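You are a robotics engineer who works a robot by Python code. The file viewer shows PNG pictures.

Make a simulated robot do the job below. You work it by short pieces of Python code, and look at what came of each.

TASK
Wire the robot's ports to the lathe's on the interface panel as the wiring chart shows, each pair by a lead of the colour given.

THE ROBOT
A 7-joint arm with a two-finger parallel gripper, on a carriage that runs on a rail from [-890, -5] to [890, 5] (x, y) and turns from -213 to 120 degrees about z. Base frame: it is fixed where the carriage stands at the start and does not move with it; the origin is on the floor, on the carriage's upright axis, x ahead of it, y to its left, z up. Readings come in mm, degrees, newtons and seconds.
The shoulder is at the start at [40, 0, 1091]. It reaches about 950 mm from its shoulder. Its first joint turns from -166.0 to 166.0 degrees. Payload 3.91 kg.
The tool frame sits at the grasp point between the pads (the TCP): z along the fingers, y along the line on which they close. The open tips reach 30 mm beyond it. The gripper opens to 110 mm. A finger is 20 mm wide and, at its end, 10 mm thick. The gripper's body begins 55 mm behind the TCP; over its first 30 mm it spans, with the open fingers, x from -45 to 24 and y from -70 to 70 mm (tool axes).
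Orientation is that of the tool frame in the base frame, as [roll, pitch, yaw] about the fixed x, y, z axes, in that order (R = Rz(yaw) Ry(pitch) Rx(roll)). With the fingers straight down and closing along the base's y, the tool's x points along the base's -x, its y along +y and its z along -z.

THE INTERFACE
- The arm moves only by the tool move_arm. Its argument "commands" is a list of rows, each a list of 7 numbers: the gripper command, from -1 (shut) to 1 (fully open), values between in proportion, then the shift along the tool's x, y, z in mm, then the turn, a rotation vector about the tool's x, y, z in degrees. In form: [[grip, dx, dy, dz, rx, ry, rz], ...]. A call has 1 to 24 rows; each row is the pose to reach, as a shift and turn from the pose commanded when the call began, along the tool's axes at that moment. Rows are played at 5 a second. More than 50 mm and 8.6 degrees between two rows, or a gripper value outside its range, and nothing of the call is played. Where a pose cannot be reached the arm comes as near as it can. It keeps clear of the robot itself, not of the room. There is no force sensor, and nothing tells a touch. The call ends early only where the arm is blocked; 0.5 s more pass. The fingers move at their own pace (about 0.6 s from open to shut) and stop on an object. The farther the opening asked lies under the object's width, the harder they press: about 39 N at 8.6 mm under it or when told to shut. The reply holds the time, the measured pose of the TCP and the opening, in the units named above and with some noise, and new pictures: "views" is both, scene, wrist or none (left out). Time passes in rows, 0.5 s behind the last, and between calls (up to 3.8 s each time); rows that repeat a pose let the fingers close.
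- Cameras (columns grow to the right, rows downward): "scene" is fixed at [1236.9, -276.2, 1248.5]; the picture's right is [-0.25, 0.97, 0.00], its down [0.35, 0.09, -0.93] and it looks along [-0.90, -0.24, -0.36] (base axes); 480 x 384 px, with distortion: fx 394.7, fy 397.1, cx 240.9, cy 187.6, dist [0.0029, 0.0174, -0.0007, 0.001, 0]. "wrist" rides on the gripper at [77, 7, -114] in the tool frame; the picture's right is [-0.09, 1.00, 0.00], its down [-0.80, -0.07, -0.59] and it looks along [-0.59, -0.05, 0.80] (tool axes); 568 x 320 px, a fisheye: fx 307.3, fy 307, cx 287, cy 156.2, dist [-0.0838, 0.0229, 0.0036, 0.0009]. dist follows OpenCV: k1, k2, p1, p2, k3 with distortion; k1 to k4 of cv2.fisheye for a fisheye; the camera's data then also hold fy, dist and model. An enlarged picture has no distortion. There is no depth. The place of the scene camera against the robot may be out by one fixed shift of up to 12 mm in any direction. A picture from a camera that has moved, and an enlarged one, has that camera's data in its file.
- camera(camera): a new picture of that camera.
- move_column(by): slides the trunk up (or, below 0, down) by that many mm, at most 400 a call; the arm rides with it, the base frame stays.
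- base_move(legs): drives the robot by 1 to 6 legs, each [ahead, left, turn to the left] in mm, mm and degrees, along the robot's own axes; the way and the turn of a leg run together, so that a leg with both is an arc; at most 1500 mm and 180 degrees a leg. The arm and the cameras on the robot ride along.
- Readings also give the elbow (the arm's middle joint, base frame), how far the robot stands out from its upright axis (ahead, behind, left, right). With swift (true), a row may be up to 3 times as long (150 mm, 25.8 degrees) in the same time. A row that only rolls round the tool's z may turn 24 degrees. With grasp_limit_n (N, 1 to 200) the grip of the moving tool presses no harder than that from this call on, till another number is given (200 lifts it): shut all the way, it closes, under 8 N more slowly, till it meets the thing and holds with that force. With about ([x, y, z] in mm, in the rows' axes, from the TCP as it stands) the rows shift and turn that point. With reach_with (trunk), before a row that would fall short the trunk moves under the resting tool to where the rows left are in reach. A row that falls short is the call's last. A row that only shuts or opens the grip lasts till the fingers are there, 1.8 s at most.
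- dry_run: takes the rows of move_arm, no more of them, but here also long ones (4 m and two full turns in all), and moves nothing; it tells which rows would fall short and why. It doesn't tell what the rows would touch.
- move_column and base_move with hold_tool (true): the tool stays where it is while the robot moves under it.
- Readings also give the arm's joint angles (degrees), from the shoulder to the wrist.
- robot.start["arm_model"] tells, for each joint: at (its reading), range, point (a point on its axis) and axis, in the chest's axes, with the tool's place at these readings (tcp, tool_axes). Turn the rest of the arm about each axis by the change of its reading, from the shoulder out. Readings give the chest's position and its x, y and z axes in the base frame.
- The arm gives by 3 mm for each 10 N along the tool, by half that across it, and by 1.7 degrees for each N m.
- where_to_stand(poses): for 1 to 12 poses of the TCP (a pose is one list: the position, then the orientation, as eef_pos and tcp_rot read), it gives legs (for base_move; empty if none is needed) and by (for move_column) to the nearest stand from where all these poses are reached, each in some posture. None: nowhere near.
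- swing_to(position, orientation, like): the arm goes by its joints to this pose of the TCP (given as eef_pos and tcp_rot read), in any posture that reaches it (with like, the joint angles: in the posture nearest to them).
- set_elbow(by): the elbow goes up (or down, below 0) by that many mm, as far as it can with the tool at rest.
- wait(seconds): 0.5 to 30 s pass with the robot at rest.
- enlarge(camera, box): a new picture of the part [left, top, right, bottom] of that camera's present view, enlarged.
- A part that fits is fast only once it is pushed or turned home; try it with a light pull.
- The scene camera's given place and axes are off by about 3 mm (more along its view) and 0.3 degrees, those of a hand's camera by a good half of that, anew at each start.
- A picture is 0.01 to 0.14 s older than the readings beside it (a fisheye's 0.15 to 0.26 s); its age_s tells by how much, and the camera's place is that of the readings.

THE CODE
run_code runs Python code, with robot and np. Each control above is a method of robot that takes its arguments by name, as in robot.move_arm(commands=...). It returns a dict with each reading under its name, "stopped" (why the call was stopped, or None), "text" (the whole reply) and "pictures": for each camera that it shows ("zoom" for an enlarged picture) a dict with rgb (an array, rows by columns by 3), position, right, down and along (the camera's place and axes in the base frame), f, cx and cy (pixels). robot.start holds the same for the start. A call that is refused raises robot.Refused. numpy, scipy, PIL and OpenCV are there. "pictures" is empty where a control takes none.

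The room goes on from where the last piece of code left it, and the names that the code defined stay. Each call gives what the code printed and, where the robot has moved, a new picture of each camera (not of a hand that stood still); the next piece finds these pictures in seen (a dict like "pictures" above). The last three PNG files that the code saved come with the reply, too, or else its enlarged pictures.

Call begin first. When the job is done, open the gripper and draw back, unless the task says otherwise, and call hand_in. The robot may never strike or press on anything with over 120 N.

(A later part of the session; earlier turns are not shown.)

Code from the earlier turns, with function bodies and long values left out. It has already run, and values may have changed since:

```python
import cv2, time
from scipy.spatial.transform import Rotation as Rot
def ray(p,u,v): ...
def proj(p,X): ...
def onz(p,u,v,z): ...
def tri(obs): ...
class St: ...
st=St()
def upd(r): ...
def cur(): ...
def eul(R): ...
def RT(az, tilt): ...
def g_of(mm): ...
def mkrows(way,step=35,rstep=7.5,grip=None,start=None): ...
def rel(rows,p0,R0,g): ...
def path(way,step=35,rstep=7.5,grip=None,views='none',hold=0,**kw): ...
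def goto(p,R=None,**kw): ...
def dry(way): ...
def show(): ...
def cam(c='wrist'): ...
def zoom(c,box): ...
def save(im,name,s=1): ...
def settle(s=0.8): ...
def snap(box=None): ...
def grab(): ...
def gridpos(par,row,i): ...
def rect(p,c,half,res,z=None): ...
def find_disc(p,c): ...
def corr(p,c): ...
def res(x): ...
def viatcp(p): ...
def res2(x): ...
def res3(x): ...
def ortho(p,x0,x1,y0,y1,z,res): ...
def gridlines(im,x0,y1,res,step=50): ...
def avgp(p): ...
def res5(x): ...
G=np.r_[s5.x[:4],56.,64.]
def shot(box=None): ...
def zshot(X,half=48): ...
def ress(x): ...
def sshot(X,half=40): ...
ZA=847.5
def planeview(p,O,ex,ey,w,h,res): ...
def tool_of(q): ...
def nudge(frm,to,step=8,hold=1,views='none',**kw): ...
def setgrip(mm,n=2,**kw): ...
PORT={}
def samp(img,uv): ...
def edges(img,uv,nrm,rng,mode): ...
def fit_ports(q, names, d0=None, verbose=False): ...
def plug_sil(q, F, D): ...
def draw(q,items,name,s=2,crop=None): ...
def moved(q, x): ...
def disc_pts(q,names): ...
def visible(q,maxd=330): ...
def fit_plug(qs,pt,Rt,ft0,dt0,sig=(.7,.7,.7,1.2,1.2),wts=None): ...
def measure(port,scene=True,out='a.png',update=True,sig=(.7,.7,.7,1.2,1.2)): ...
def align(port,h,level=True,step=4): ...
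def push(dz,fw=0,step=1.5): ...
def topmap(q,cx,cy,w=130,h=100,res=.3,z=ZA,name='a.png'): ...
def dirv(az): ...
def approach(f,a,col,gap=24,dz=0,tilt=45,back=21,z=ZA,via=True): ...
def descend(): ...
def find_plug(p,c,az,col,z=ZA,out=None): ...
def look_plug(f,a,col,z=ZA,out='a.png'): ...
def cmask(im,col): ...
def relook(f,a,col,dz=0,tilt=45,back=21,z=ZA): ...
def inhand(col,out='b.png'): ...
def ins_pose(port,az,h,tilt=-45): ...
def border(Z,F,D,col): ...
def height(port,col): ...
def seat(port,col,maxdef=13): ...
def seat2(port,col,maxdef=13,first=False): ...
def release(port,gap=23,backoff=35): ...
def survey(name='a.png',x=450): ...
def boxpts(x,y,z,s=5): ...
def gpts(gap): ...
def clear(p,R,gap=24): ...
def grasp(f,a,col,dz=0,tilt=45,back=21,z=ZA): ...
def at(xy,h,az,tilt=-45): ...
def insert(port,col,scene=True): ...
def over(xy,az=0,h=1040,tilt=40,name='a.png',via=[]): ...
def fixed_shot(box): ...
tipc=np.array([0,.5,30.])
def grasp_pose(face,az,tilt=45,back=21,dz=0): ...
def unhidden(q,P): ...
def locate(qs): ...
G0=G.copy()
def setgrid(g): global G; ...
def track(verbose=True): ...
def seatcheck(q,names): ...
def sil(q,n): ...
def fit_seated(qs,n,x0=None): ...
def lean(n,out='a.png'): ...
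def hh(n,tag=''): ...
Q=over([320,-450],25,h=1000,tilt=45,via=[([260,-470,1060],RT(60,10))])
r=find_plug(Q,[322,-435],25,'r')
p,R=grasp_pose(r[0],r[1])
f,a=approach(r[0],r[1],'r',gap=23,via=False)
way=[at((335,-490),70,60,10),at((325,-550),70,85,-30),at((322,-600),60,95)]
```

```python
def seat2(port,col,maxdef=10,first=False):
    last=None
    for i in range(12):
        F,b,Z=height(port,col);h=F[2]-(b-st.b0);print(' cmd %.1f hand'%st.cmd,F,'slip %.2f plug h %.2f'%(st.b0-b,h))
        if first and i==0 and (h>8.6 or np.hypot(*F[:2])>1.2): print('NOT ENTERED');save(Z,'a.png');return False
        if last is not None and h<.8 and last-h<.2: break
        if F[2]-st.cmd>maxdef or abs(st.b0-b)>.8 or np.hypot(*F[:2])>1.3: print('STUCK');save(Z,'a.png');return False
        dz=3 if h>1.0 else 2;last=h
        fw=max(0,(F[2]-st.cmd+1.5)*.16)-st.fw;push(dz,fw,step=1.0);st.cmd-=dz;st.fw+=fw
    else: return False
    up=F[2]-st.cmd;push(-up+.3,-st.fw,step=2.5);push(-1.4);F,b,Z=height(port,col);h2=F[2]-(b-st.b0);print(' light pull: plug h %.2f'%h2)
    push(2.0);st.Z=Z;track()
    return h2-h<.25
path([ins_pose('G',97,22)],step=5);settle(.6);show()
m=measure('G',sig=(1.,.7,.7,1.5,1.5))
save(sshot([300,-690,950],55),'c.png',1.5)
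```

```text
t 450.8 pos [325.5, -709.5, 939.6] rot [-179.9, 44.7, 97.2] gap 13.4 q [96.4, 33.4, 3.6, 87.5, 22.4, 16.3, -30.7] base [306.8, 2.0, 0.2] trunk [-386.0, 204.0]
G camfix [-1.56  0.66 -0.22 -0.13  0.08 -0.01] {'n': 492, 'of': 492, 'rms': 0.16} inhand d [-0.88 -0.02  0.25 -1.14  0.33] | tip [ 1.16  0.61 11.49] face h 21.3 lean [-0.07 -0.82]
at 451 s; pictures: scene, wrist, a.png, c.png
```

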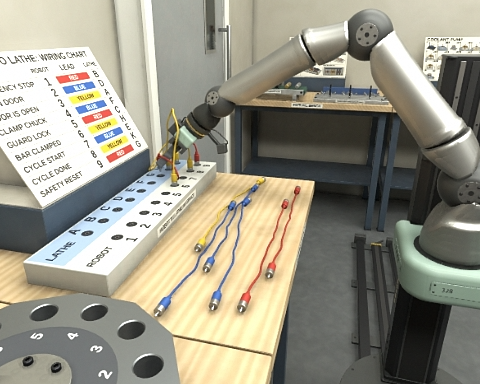

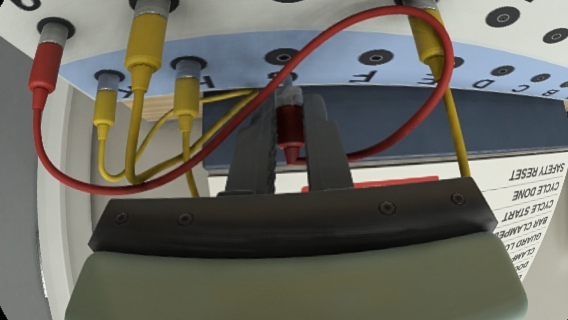

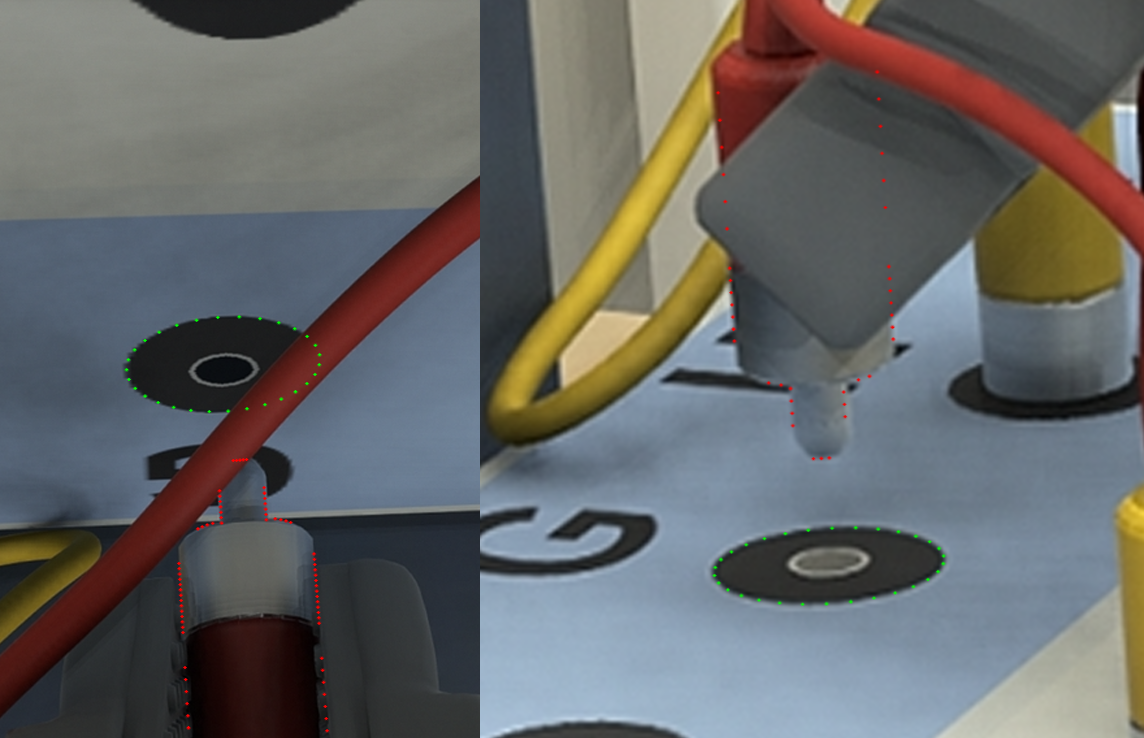

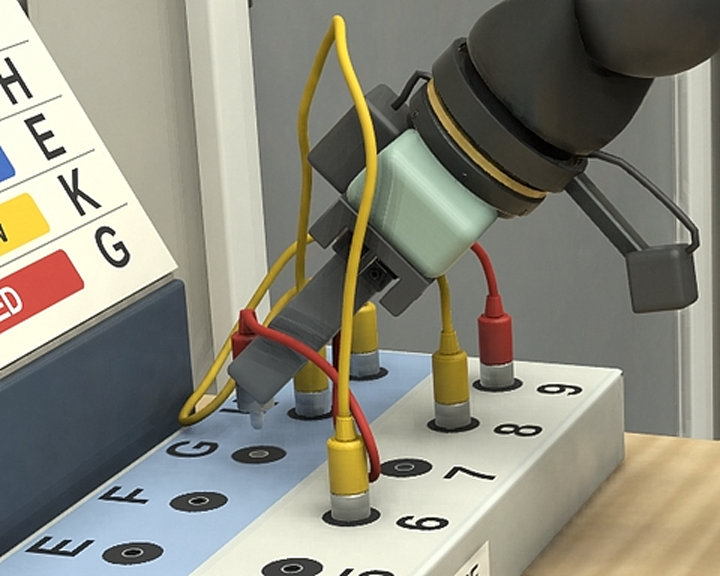

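```python
ok=insert('G','r');print(ok)
save(sshot([300,-690,930],45),'c.png',1.5)
if ok: save(st.Z,'a.png')
```

```text
G camfix [-0.05  0.26 -0.33 -0.13  0.06 -0.14] {'n': 573, 'of': 576, 'rms': 0.2} inhand d [0.17 0.05 0.35 1.19 0.5 ] | tip [-0.45 -0.18  1.9 ] face h 11.7 lean [0.16 0.88]
G camfix [-1.04  0.61 -0.67 -0.14  0.05 -0.08] {'n': 576, 'of': 580, 'rms': 0.2} inhand d [ 0.14 -0.01  0.76  0.99 -0.03] | tip [-0.35  0.54  2.17] face h 12.0 lean [-0.35  0.62]
 cmd 5.5 hand [ 0.01 -0.36  7.22] slip 0.00 plug h 7.22
 cmd 2.5 hand [ 0.03 -0.35  5.94] slip 0.00 plug h 5.94
 cmd -0.5 hand [ 0.02 -0.33  5.12] slip 0.00 plug h 5.12
 cmd -3.5 hand [ 0.04 -0.37  4.1 ] slip 0.00 plug h 4.10
 cmd -6.5 hand [ 0.04 -0.33  0.17] slip 0.00 plug h 0.17
 cmd -8.5 hand [ 0.04 -0.32  0.13] slip 0.00 plug h 0.13
 light pull: plug h 0.19
panel moved now [-0.   -0.01] 0.00 deg | total [-4.02  7.96] 1.53 deg n 1048 of 1049
True
at 468 s; pictures: scene, wrist, b.png, c.png, a.png
```

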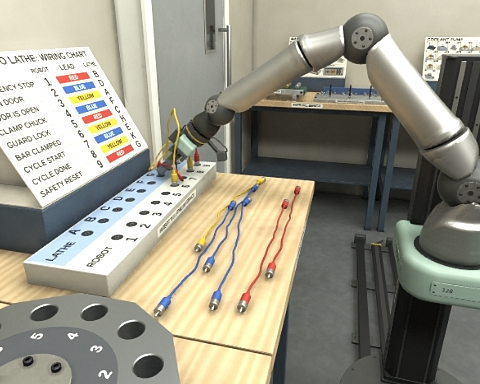

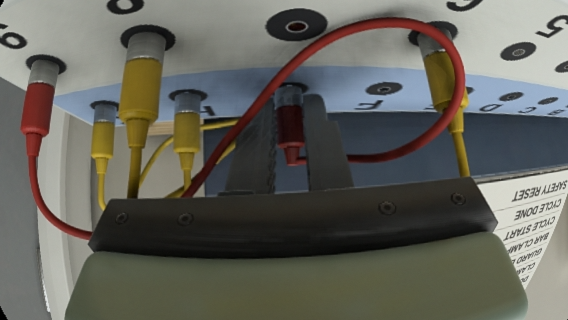

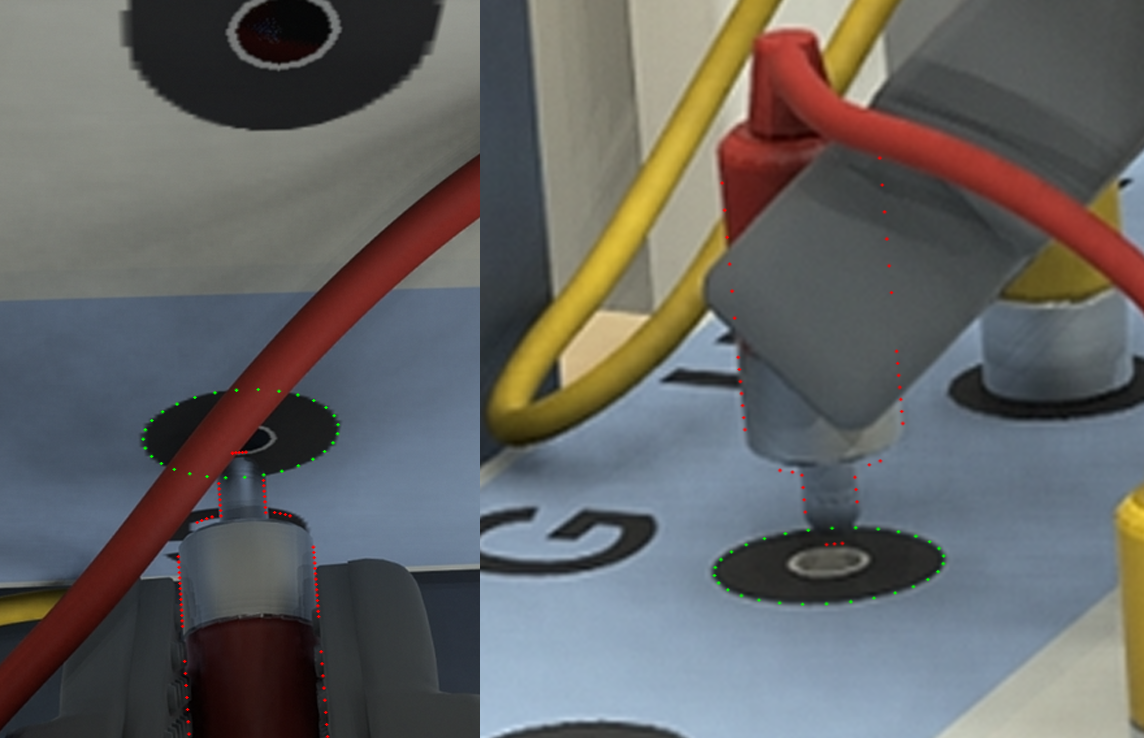

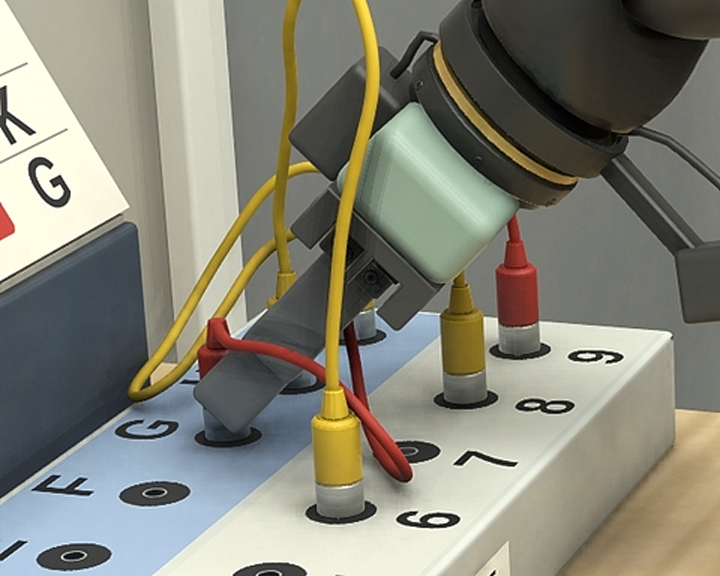

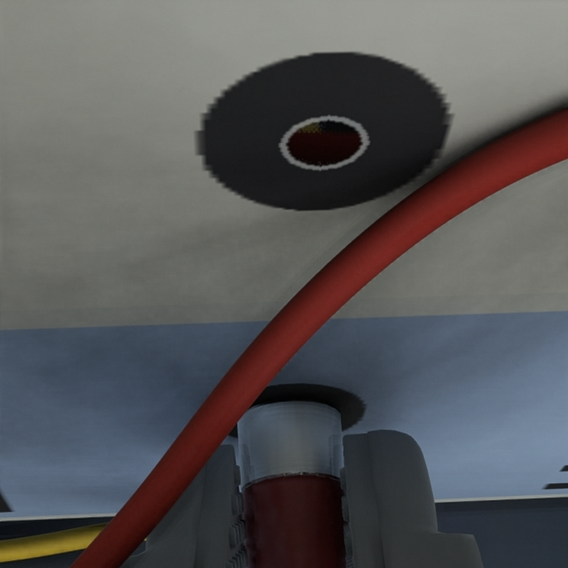

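```python
setgrip(22,n=3);p,R=cur();h=R[:,2]*[1,1,0];h/=np.linalg.norm(h)
goto(p-R[:,2]*45+[0,0,2],R,step=8);goto(p-R[:,2]*55-h*40+[0,0,10],R,step=8);settle(.5)
save(sshot([300,-680,950],55),'b.png',1.5)
goto(p-R[:,2]*55-h*130+[0,0,40],R,step=15);settle(.5)
q=sshot([300,-690,930],45);save(q,'c.png',1.5);print(seatcheck(q,'KH689G'))
```

```text
{'K': 0.75, 'H': 0.6, '6': 0.35, '8': 0.45, '9': 0.55, 'G': 0.5}
at 480 s; pictures: scene, wrist, b.png, c.png
```

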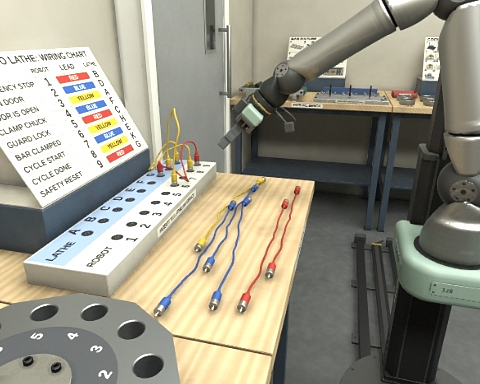

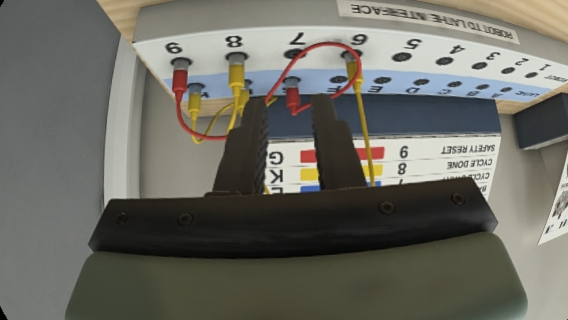

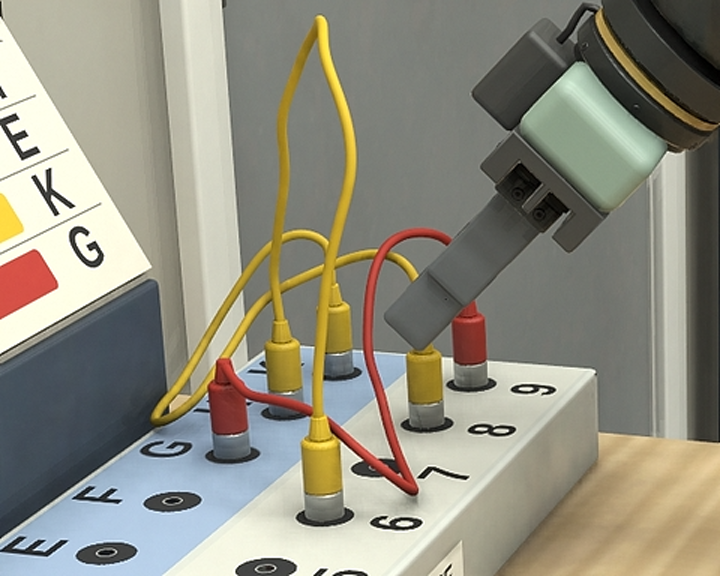

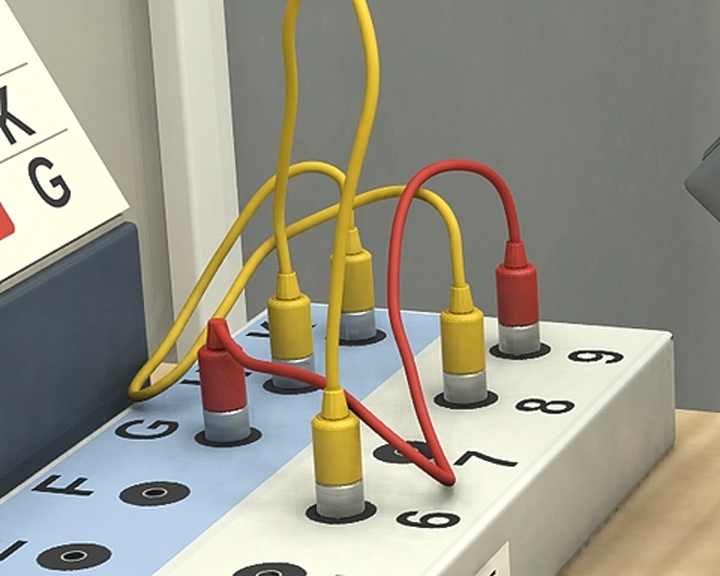

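```python
print(dry([([330,-600,1130],RT(90,-10))]))
goto([330,-560,1110],RT(90,-20),grip=g_of(110));goto([330,-610,1130],RT(90,-2));settle(.6);show()
Q=fixed_shot([190,10,390,200]);save(Q,'b.png',1.5);topmap(Q,330,-690,z=888,w=120,h=90,res=.25)
```

```text
every row is in reach
t 482.9 pos [329.7, -611.4, 1129.6] rot [-180.0, 2.0, 90.0] gap 110.0 q [93.7, 37.9, 6.1, 39.2, -3.9, 101.0, 0.2] base [306.8, 2.0, 0.2] trunk [-386.0, 204.0]
Traceback (most recent call last):
  File "code78", line 4, in <module>
    Q=fixed_shot([190,10,390,200]);save(Q,'b.png',1.5);topmap(Q,330,-690,z=888,w=120,h=90,res=.25)
  File "code52", line 3, in fixed_shot
    W=shot();Z=shot(box);x,info,E=locate([W]);print('fix',x[:6],info);return moved(Z,x)
                                  ~~~~~~^^^^^
  File "code63", line 16, in locate
    m=moved(q,np.r_[q['right']*a+q['down']*b,0,0,0]);uv,nr=disc_pts(m,nm[0]);v=np.clip(samp(g,uv+nr*1.5)-samp(g,uv-nr*1.5),-30,30)[UH[0]].mean()
                                                           ~~~~~~~~^^^^^^^^^
  File "code30", line 8, in disc_pts
    U=proj(q,np.concatenate([PORT[n]+11*CIRC[::2] for n in names])).reshape(len(names),-1,2)
             ~~~~~~~~~~~~~~^^^^^^^^^^^^^^^^^^^^^^^^^^^^^^^^^^^^^^^
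ValueError: need at least one array to concatenate
at 483 s; pictures: scene, wrist, 891_zoom.png
```

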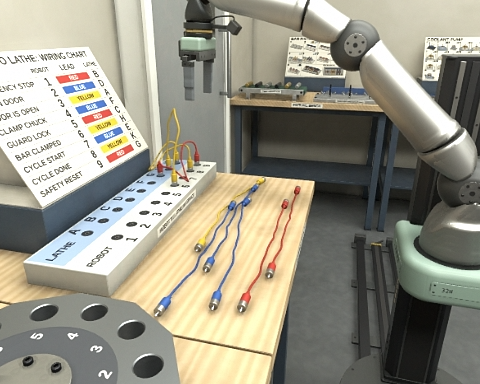

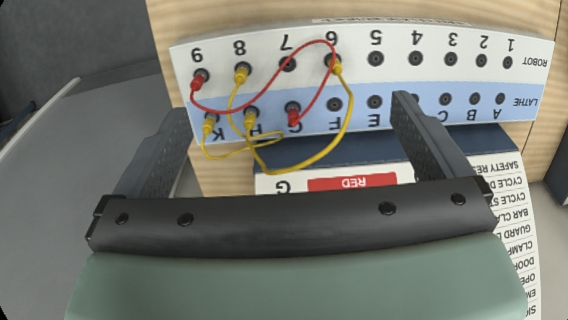

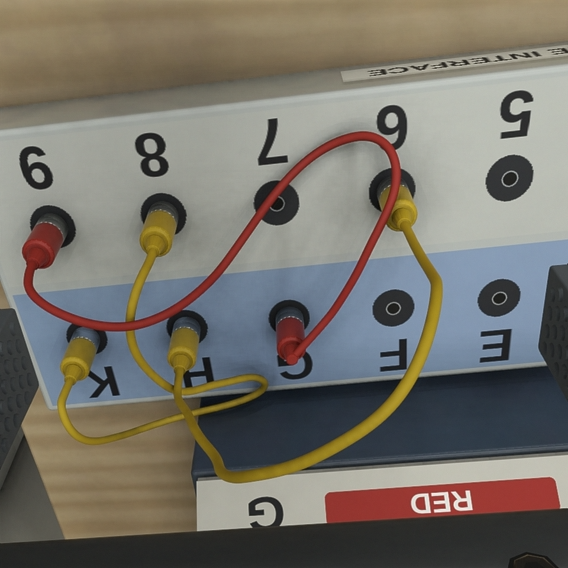

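```python
Q=shot([190,10,390,200]);q=sshot([310,-680,930],45)
def cable3d(Q,pts,q,col,hs=np.arange(0,130,.5)):
    m=cv2.distanceTransform(cmask(q['rgb'],col),cv2.DIST_L2,3)[...,None]
    for u,v in pts:
        P=np.array([onz(Q,u,v,G[2]+h) for h in hs]);s=samp(m,proj(q,P))[:,0]
        pk=[i for i in range(1,len(s)-1) if s[i]>1.5 and s[i]>=s[max(0,i-4):i+5].max()]
        print((u,v),[np.round(P[i]-[0,0,G[2]]).tolist() for i in pk[:4]])
cable3d(Q,[(130,326),(190,298),(230,253),(262,210),(282,185),(315,152),(360,135),(392,155),(393,200),(370,255),(330,320)],q,'r')
print(PORT['7'],PORT['6'],PORT['F'],PORT['E'])
```

```text
(130, 326) [[258.0, -693.0, 62.0], [261.0, -687.0, 74.0]]
(190, 298) [[286.0, -684.0, 58.0], [291.0, -670.0, 86.0]]
(230, 253) [[300.0, -691.0, 1.0], [303.0, -677.0, 32.0], [310.0, -648.0, 96.0]]
(262, 210) [[319.0, -664.0, 16.0], [324.0, -632.0, 96.0]]
(282, 185) [[330.0, -656.0, 7.0], [331.0, -626.0, 92.0]]
(315, 152) [[346.0, -644.0, 1.0], [344.0, -622.0, 72.0], [344.0, -619.0, 80.0]]
(360, 135) [[366.0, -636.0, 10.0], [361.0, -615.0, 76.0], [360.0, -613.0, 84.0]]
(392, 155) [[379.0, -642.0, 21.0], [378.0, -638.0, 34.0], [368.0, -613.0, 107.0]]
(393, 200) [[378.0, -658.0, 33.0], [375.0, -647.0, 62.0], [368.0, -626.0, 112.0]]
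(370, 255) [[367.0, -680.0, 38.0]]
(330, 320) [[348.0, -720.0, 25.0]]
[ 324.86 -667.27  885.15] [ 380.85 -666.32  885.15] [ 381.94 -730.31  885.15] [ 437.93 -729.36  885.15]
at 483 s; pictures: 893_zoom.png, 894_zoom.png
```

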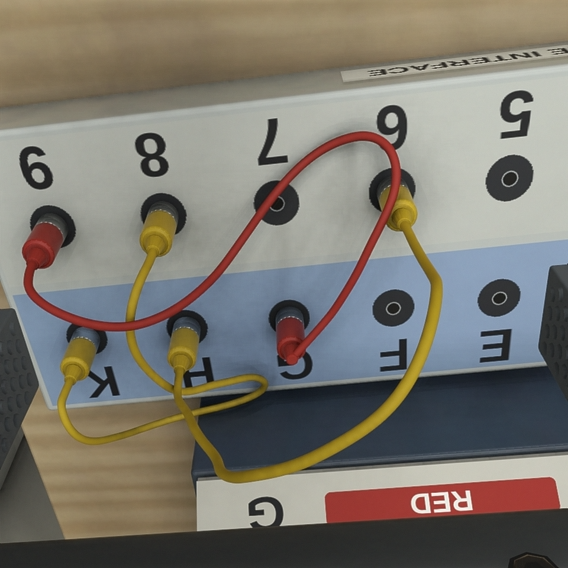

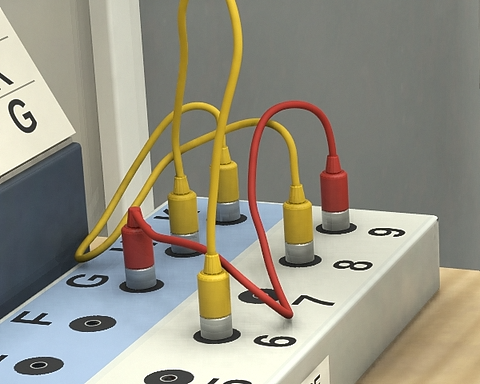

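```python
def visible(q,maxd=330):
    out=[];Hh,Ww=q['rgb'].shape[:2];dm=min(np.linalg.norm(P-q['position']) for P in PORT.values());maxd=max(maxd,dm+100)
    for n,P in PORT.items():
        v=P-q['position']
        if v@q['along']<.35*np.linalg.norm(v) or np.linalg.norm(v)>maxd: continue
        u,w=proj(q,P)
        if -10<u<Ww+10 and -10<w<Hh+10 and not('dist' in q and w>185): out.append(n)
    return out
def Rroll(az,roll,tilt=0): return Rot.from_rotvec(dirv(az)*np.radians(-roll)).as_matrix()@RT(az,tilt)
Rp=Rroll(37,18);print(Rp[:,2]);pp=np.array([324,-660.5,G[2]+7.5])-Rp@tipc
print(clear(pp,Rp,13),dry([([300,-560,1080],Rp),(pp+[-15,40,40],Rp),(pp,Rp)]))
path([([300,-560,1080],Rp),(pp+[-15,50,50],Rp),(pp-Rp[:,2]*25,Rp)],grip=g_of(14),step=20);settle(.6);show()
Z=fixed_shot([217,20,357,160]);print(tool_of(Z)[0]-pp);nudge(tool_of(Z),(pp,Rp),step=4);settle(.6)
save(shot([217,20,357,160]),'b.png');save(sshot([310,-670,930],45),'c.png',1.5)
```

```text
[ 0.19 -0.25 -0.95]
{'panel': 2.2, 'stand': 116.0, 'plugs': {}} every row is in reach
t 487.3 pos [311.6, -645.7, 946.5] rot [161.9, -0.1, 37.1] gap 14.2 q [97.1, 35.3, 0.6, 75.0, 14.5, 57.3, 39.5] base [306.8, 2.0, 0.2] trunk [-386.0, 204.0]
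fix [-0.02 -0.2  -0.24  0.02  0.08 -0.03] {'n': 200, 'of': 200, 'rms': 0.1}
[-6.09  7.08 24.11]
at 490 s; pictures: scene, wrist, b.png, c.png
```

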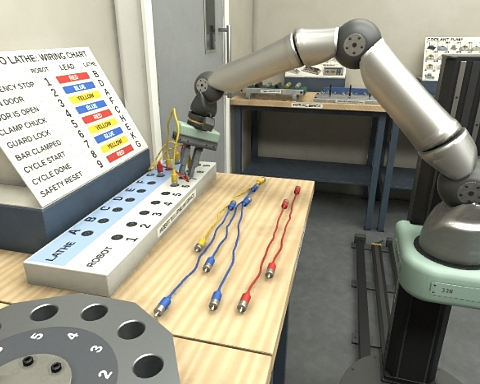

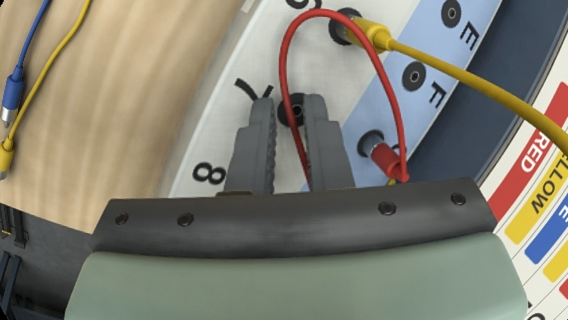

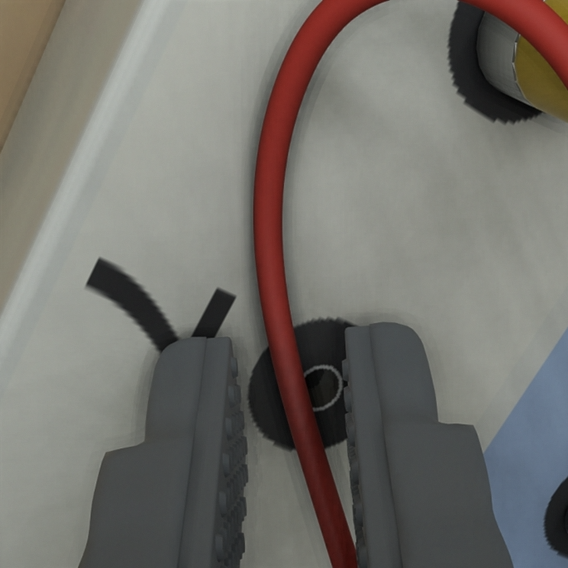

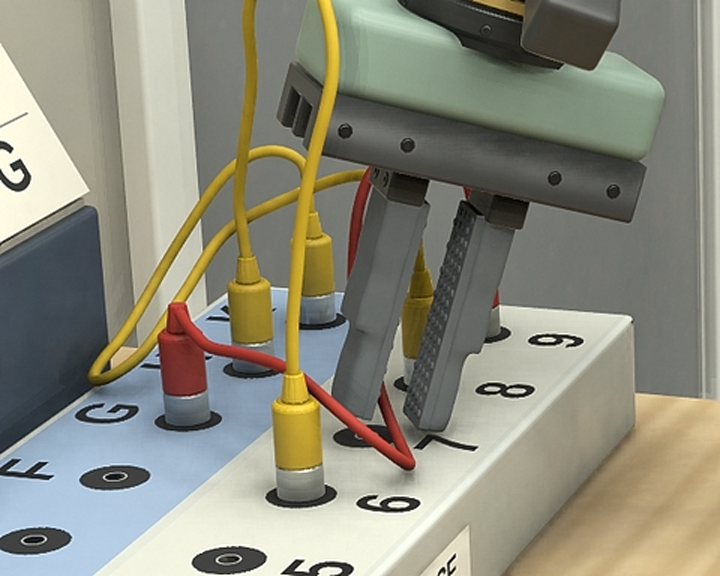

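```python
setgrip(0,n=7,grasp_limit_n=8);show()
def tp(x,y,h,R): return np.array([x,y,G[2]+h])-R@tipc,R
path([tp(318,-650,25,Rp),tp(295,-620,25,Rroll(20,18)),tp(268,-600,14,Rroll(0,18))],step=6,rstep=3);settle(.6)
save(shot(),'b.png',2);save(sshot([300,-650,930],45),'c.png',1.5)
```

```text
t 491.9 pos [320.4, -652.3, 920.9] rot [161.9, -0.1, 36.7] gap 3.7 q [96.2, 37.3, 0.3, 75.5, 14.8, 54.7, 40.0] base [306.8, 2.0, 0.2] trunk [-386.0, 204.0]
at 497 s; pictures: scene, wrist, b.png, c.png
```

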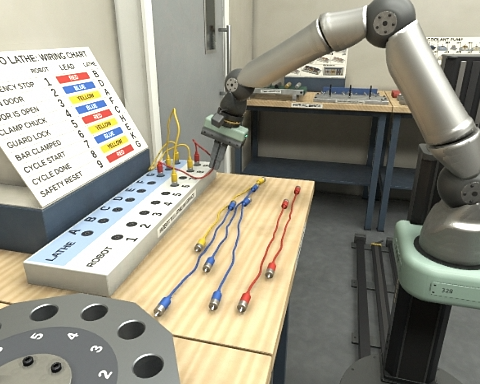

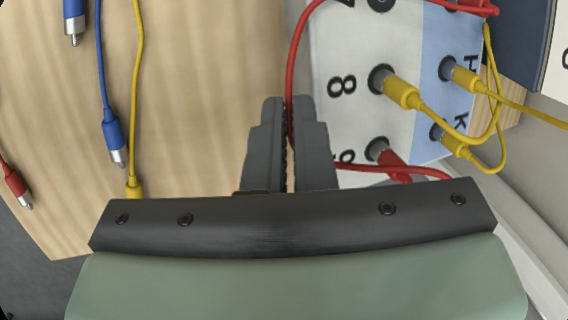

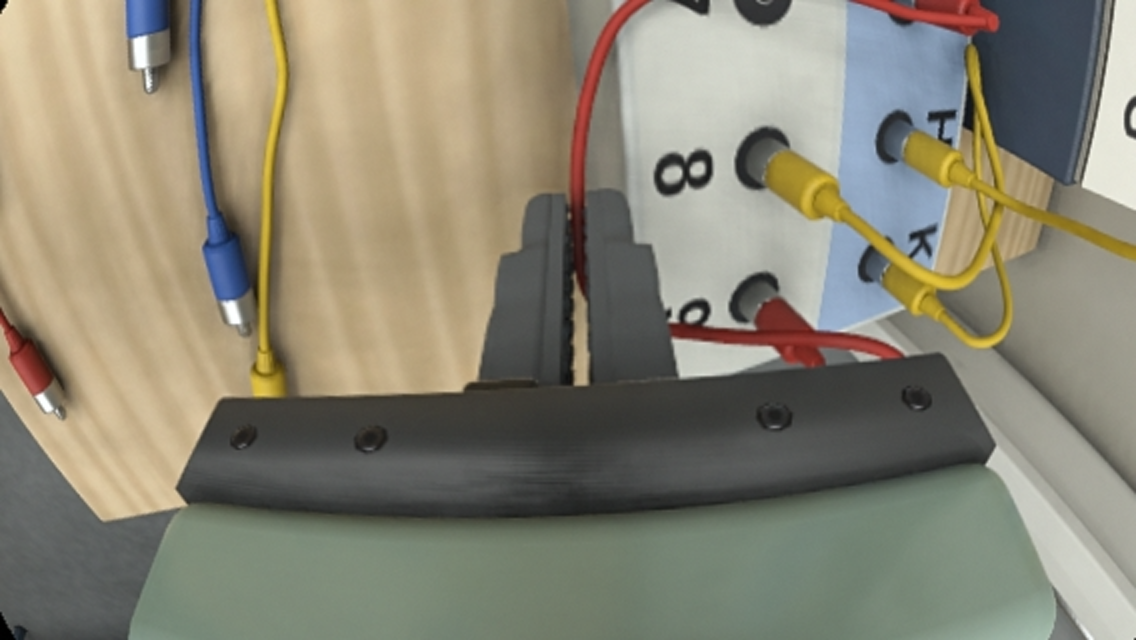

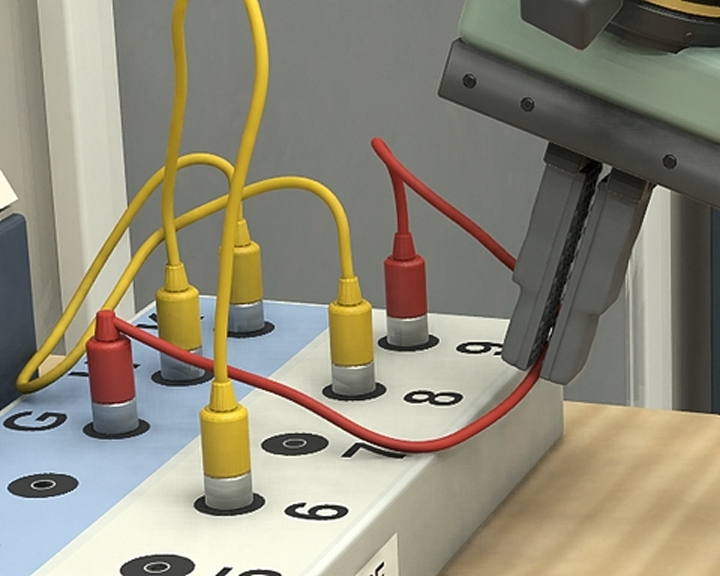

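```python
R0=Rroll(10,18)
path([tp(300,-588,8,R0),tp(305,-585,-12,R0)],step=6,rstep=3);settle(2)
setgrip(16,n=3,grasp_limit_n=200);p,R=cur();goto(p-R[:,2]*25,R,step=4);goto(p-R[:,2]*70+[0,20,0],R,step=12);settle(2)
goto([330,-560,1110],RT(90,-20),grip=g_of(110));goto([330,-610,1130],RT(90,-2));settle(.6)
save(shot([190,0,390,190]),'b.png',1.3);save(sshot([300,-650,930],45),'c.png',1.5)
```

```text
at 511 s; pictures: scene, wrist, b.png, c.png
```

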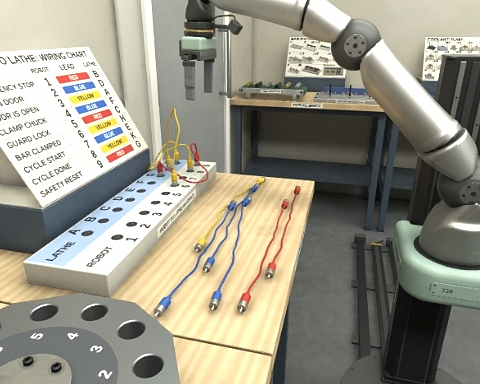

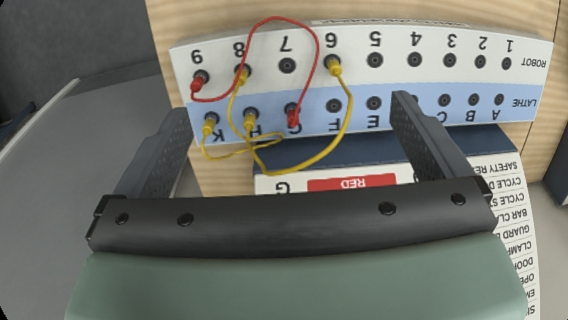

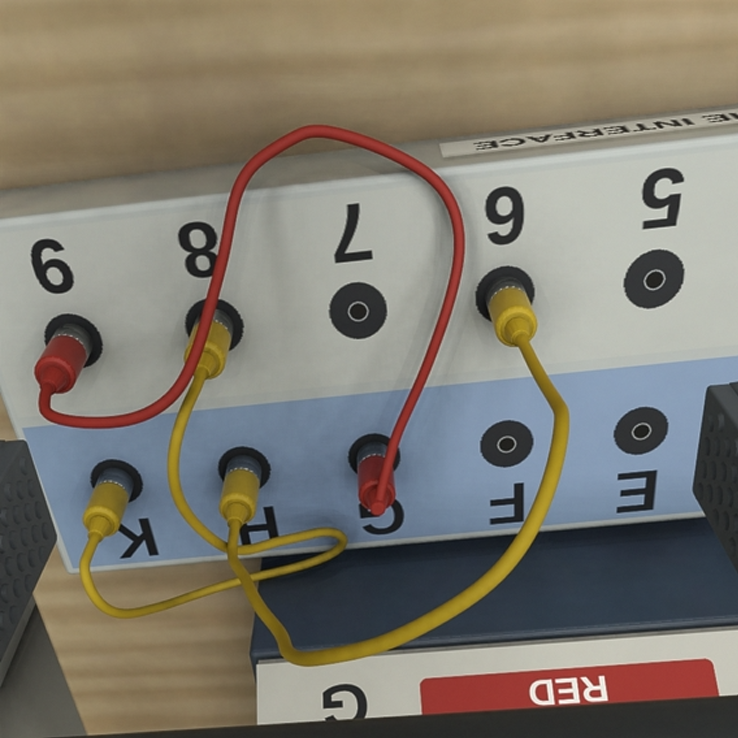

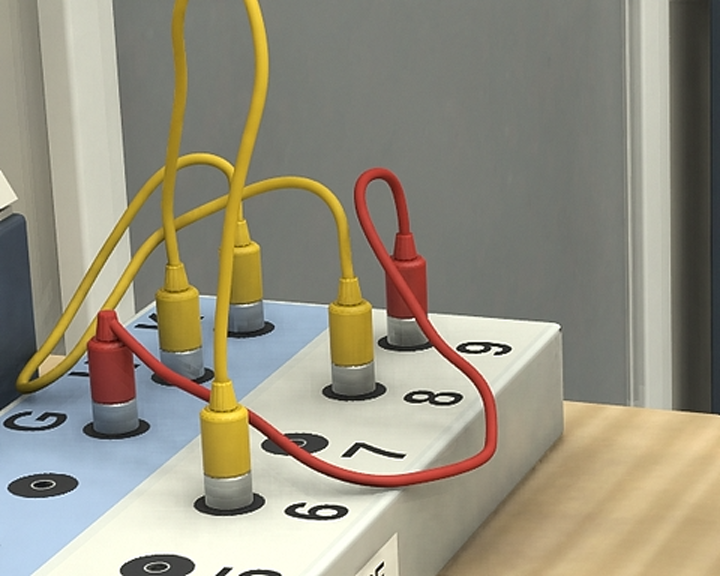

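```python
def clear(p,R,gap=24):
    W=p+gpts(gap)@R.T;out={}
    def dist(lo,hi,W):
        d=np.maximum(np.array(lo)-W,W-np.array(hi));return round(float((np.linalg.norm(np.maximum(d,0),axis=1)+np.minimum(d.max(1),0)).min()),1)
    W2=(W-[G[0],G[1],0])@Rot.from_rotvec([0,0,G[3]]).as_matrix()+[G0[0],G0[1],0]
    out['panel']=dist([165,-790,0],[792,-624.5,885.2],W2);out['stand']=dist([250,-1000,0],[800,-808,960],W)
    ds={n:round(float(np.hypot(np.maximum(np.hypot(*(W[:,:2]-PORT[n][:2]).T)-7.5,0),np.maximum(W[:,2]-928,0)).min()),1) for n in st.full}
    out['plugs']={n:d for n,d in ds.items() if d<25};return out
goto([400,-500,1100],RT(100,0));upd(robot.base_move(legs=[[140,0,0]],hold_tool=True))
Q=over([375,-510],180,h=1000,tilt=45,via=[([420,-500,1060],RT(150,20))]);show()
r=find_plug(Q,[386,-514],183,'b');print(r)
```

```text
t 520.1 pos [423.8, -510.0, 999.1] rot [180.0, -45.3, 179.8] gap 109.6 q [85.8, 22.9, 6.7, 94.7, -48.1, 78.9, -62.4] base [444.2, 4.7, 0.2] trunk [-387.0, 203.0]
(array([ 365.68, -516.5 ,  847.5 ]), np.float64(182.8894823397203), np.float64(0.7899689613722357))
at 520 s; pictures: scene, wrist, a.png
```

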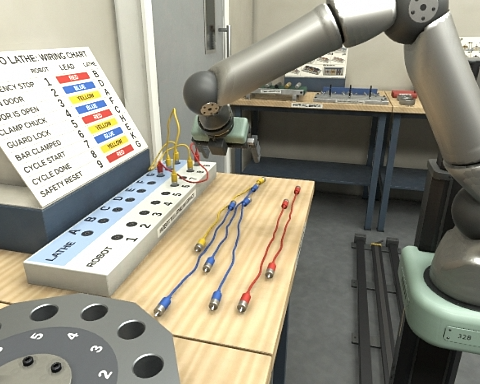

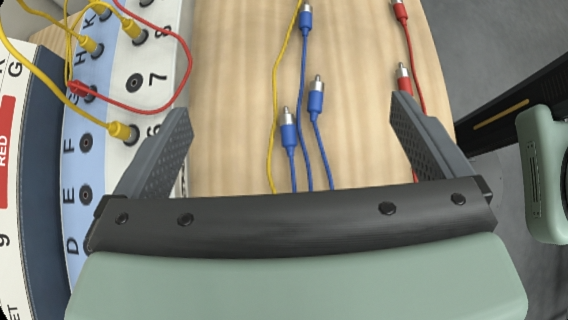

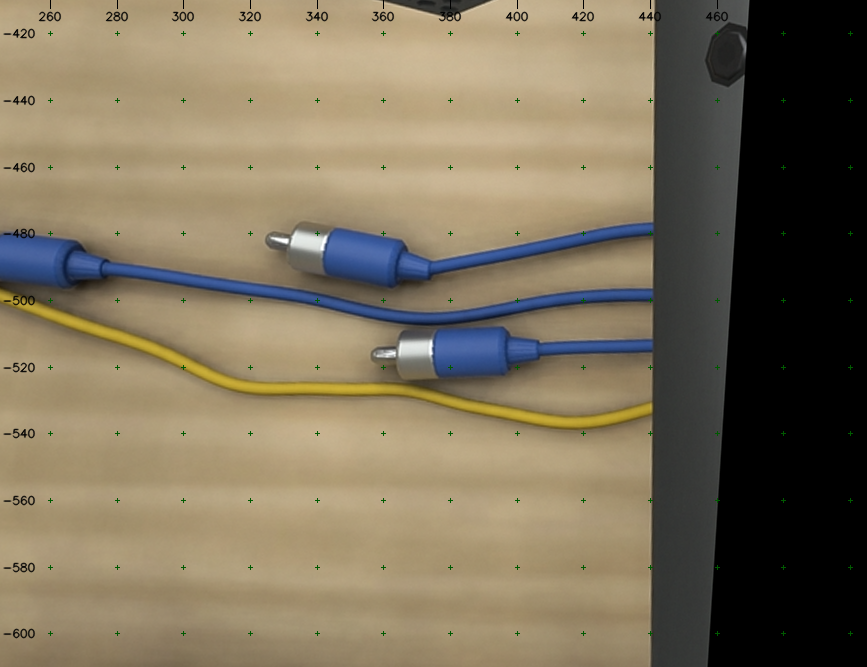

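```python
def relocate(f,a,col,f2,a2,gap=21.5,via=False,lift=10,mids=[]):
    f,a=approach(f,a,col,gap=gap,dz=3.5,via=via);descend();f,a=relook(f,a,col,3.5)
    Q,f,a,p,R=st.gp;e=tool_of(Q)[0]-p
    if np.hypot(*e[:2])>1.3 or e[2]>1.0: nudge(tool_of(Q),(p+[0,0,e[2]*.4],R),step=4);settle(.5)
    setgrip(0,n=4);g=st.r['finger_gap'];assert 12<g<14.8,('gap',g)
    p,R=cur();p2,R2=grasp_pose(f2,a2,dz=3.5)
    path([(p+[0,0,lift],R)]+mids+[(p2+[0,0,lift],R2)],step=8,rstep=3);goto(p2,R2,step=4);settle(.5)
    setgrip(23,n=3);settle(.5)
    return relook(np.array(f2,float),a2,col)
f,a=relocate(r[0],r[1],'b',[305,-560,ZA],182)
save(sshot([520,-530,870],100),'c.png',1.7)
```

```text
plug [ 366.05 -514.37  847.5 ] az 182.8 w 0.77 err [ 0.06 -0.96  9.56]
at grasp err [-0.42 -1.48 -0.59]
plug [ 366.3  -516.21  847.5 ] az 185.7 w 0.67 err [-0.57 -1.45 -0.59]
plug [ 303.67 -562.67  847.5 ] az 182.2 w 0.60 err [2.29 1.86 3.23]
at 534 s; pictures: scene, wrist, a.png, c.png
```

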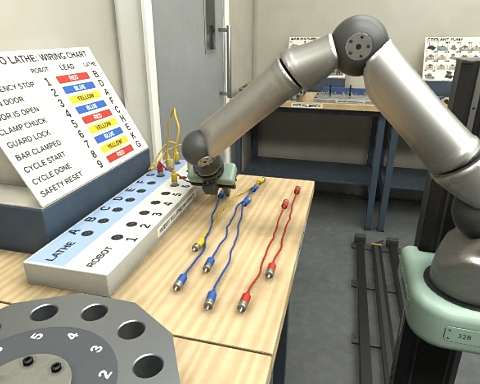

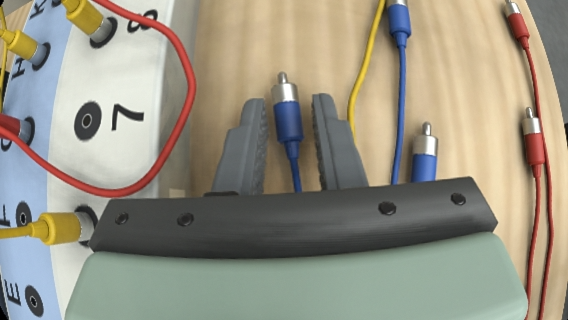

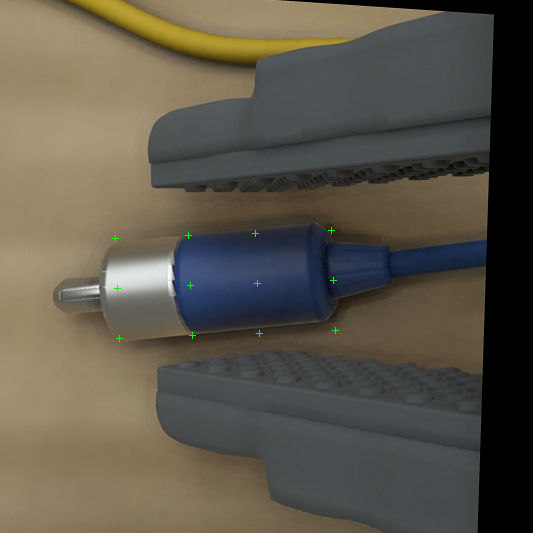

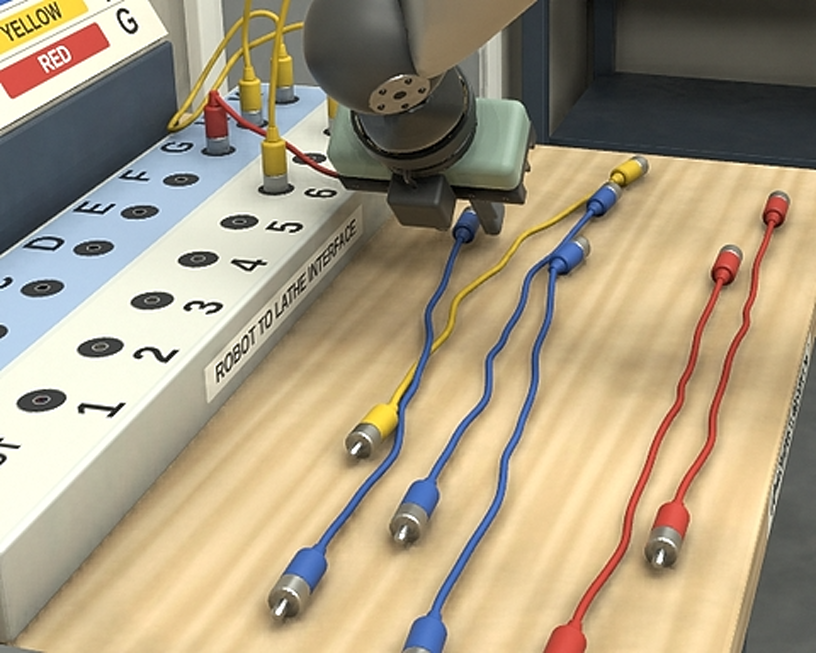

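```python
grasp(f,a,'b')
def hover(port,az,way,h=22,view=None,half=70):
    way=way+[ins_pose(port,az,h)];t=dry(way+[ins_pose(port,az,-9)]);print(t,clear(*ins_pose(port,az,0)))
    assert t.startswith('every')
    path(way,step=12,rstep=4);settle(.6);show();track()
    m=measure(port,sig=(1.,.7,.7,1.5,1.5))
    save(sshot(PORT[port]+[30,60,20] if view is None else view,half),'c.png',1.5)
hover('4',120,[at((380,-555),60,170,10),at((450,-570),130,140,-30),at((490,-640),90,120)],half=90)
```

```text
at grasp err [-1.   -0.58  0.07]
plug [ 303.17 -563.67  847.5 ] az 184.3 w 0.59 err [-0.44 -0.85  0.07]
inhand s -1.3 fit [-0.14  0.37  0.01  0.38  1.64] gap 13.7
every row is in reach {'panel': 5.5, 'stand': 126.0, 'plugs': {}}
t 546.9 pos [482.2, -647.7, 940.1] rot [-179.8, 44.9, 120.0] gap 13.7 q [116.6, 30.1, 24.8, 96.5, 37.4, 23.3, -69.1] base [444.2, 4.7, 0.2] trunk [-387.0, 203.0]
panel moved now [-0.01  0.  ] -0.00 deg | total [-4.02  7.97] 1.53 deg n 874 of 878
4 camfix [-1.34 -1.87 -0.48 -0.14 -0.06 -0.06] {'n': 857, 'of': 873, 'rms': 0.24} inhand d [-0.34 -0.15  0.22  0.54 -0.49] | tip [-0.5  -2.83 11.14] face h 20.9 lean [0.42 1.24]
at 547 s; pictures: scene, wrist, b.png, a.png, c.png
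```

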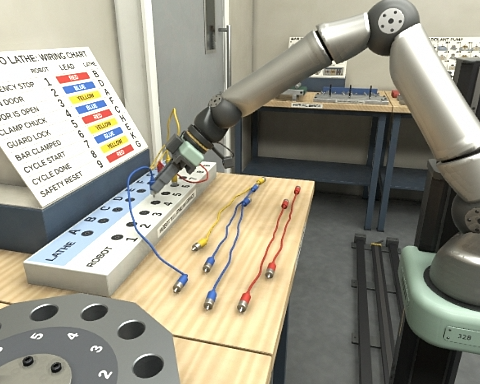

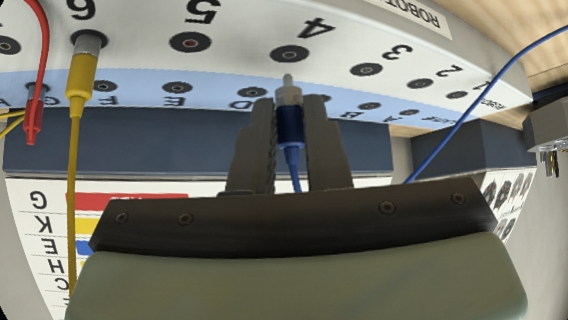

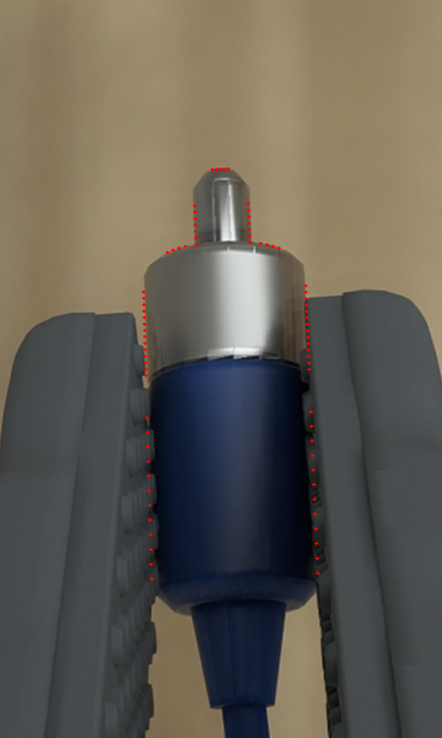

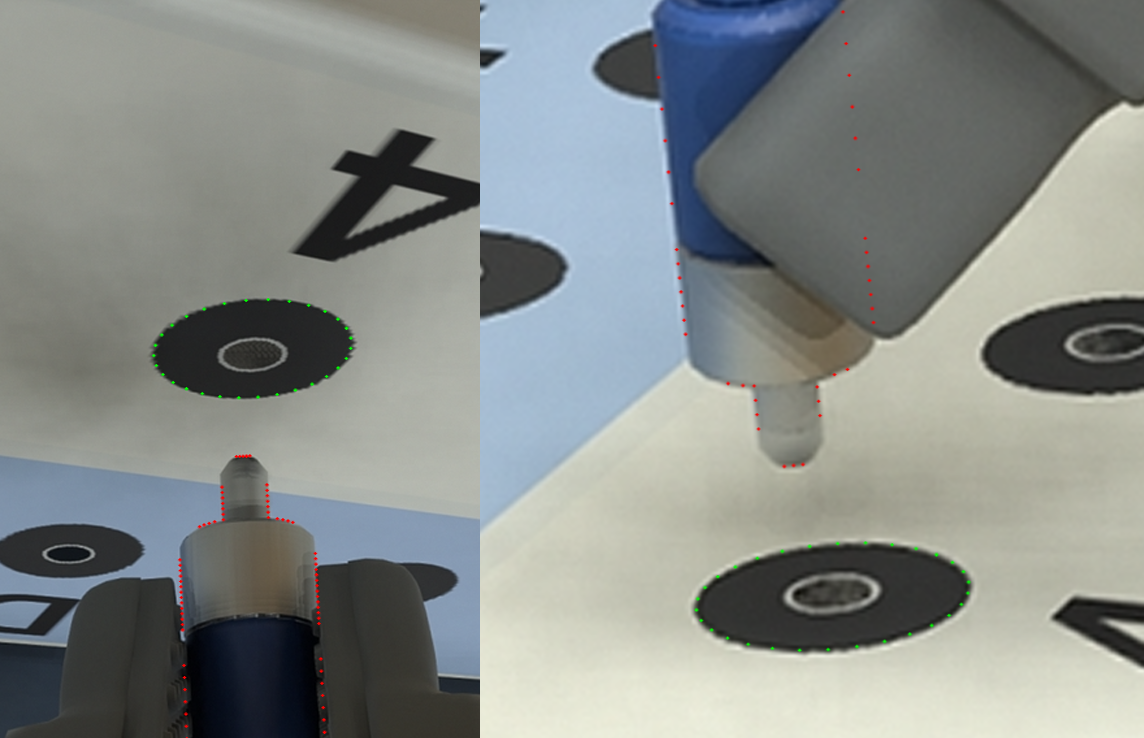

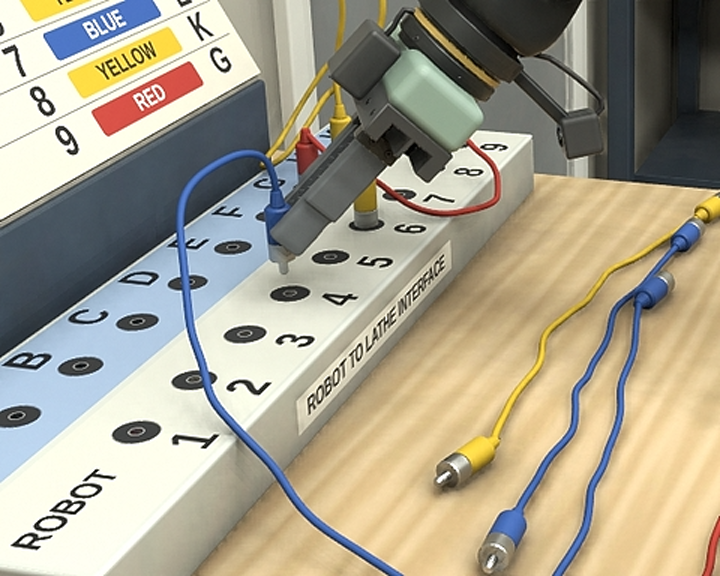

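```python
ok=insert('4','b');print(ok)
if ok:
    release('4',backoff=40);q=sshot([520,-620,900],80);save(q,'c.png',1.5);print(seatcheck(sshot(PORT['4']+[0,0,20],32),'4'))
    Q=over([705,-510],0,h=1000,tilt=45,via=[([520,-540,1090],RT(80,-20)),([620,-510,1060],RT(30,20))]);show()
    r=find_plug(Q,[710,-509],0,'b');print(r)
```

```text
4 camfix [-0.38 -1.07 -0.3  -0.15 -0.02  0.01] {'n': 776, 'of': 786, 'rms': 0.22} inhand d [-0.02 -0.    0.15  0.21  0.07] | tip [-0.71  0.    2.29] face h 12.1 lean [-0.07  0.11]
4 camfix [-0.26 -1.12 -0.3  -0.1  -0.08  0.02] {'n': 773, 'of': 779, 'rms': 0.22} inhand d [ 0.05 -0.01  0.21  0.23  0.06] | tip [0.27 0.27 2.24] face h 12.0 lean [-0.09  0.12]
 cmd 5.5 hand [0.14 0.04 7.56] slip 0.00 plug h 7.56
 cmd 2.5 hand [0.13 0.09 5.89] slip 0.00 plug h 5.89
 cmd -0.5 hand [0.15 0.06 4.89] slip 0.00 plug h 4.89
 cmd -3.5 hand [0.15 0.03 1.3 ] slip 0.00 plug h 1.30
 cmd -6.5 hand [ 0.15 -0.    0.12] slip 0.05 plug h 0.17
 cmd -8.5 hand [0.16 0.03 0.12] slip 0.05 plug h 0.17
 light pull: plug h 0.17
panel moved now [0.   0.01] -0.01 deg | total [-4.02  7.98] 1.52 deg n 783 of 786
True
{'4': 0.2}
t 572.2 pos [654.5, -511.4, 1002.1] rot [-179.7, -44.7, 0.3] gap 110.4 q [93.5, 22.4, 7.9, 95.4, 46.1, 67.7, 73.0] base [444.2, 4.7, 0.2] trunk [-387.0, 203.0]
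(array([ 733.57, -511.1 ,  847.5 ]), np.float64(0.012505778236233094), np.float64(0.7489578696368484))
at 572 s; pictures: scene, wrist, b.png, c.png, a.png
```

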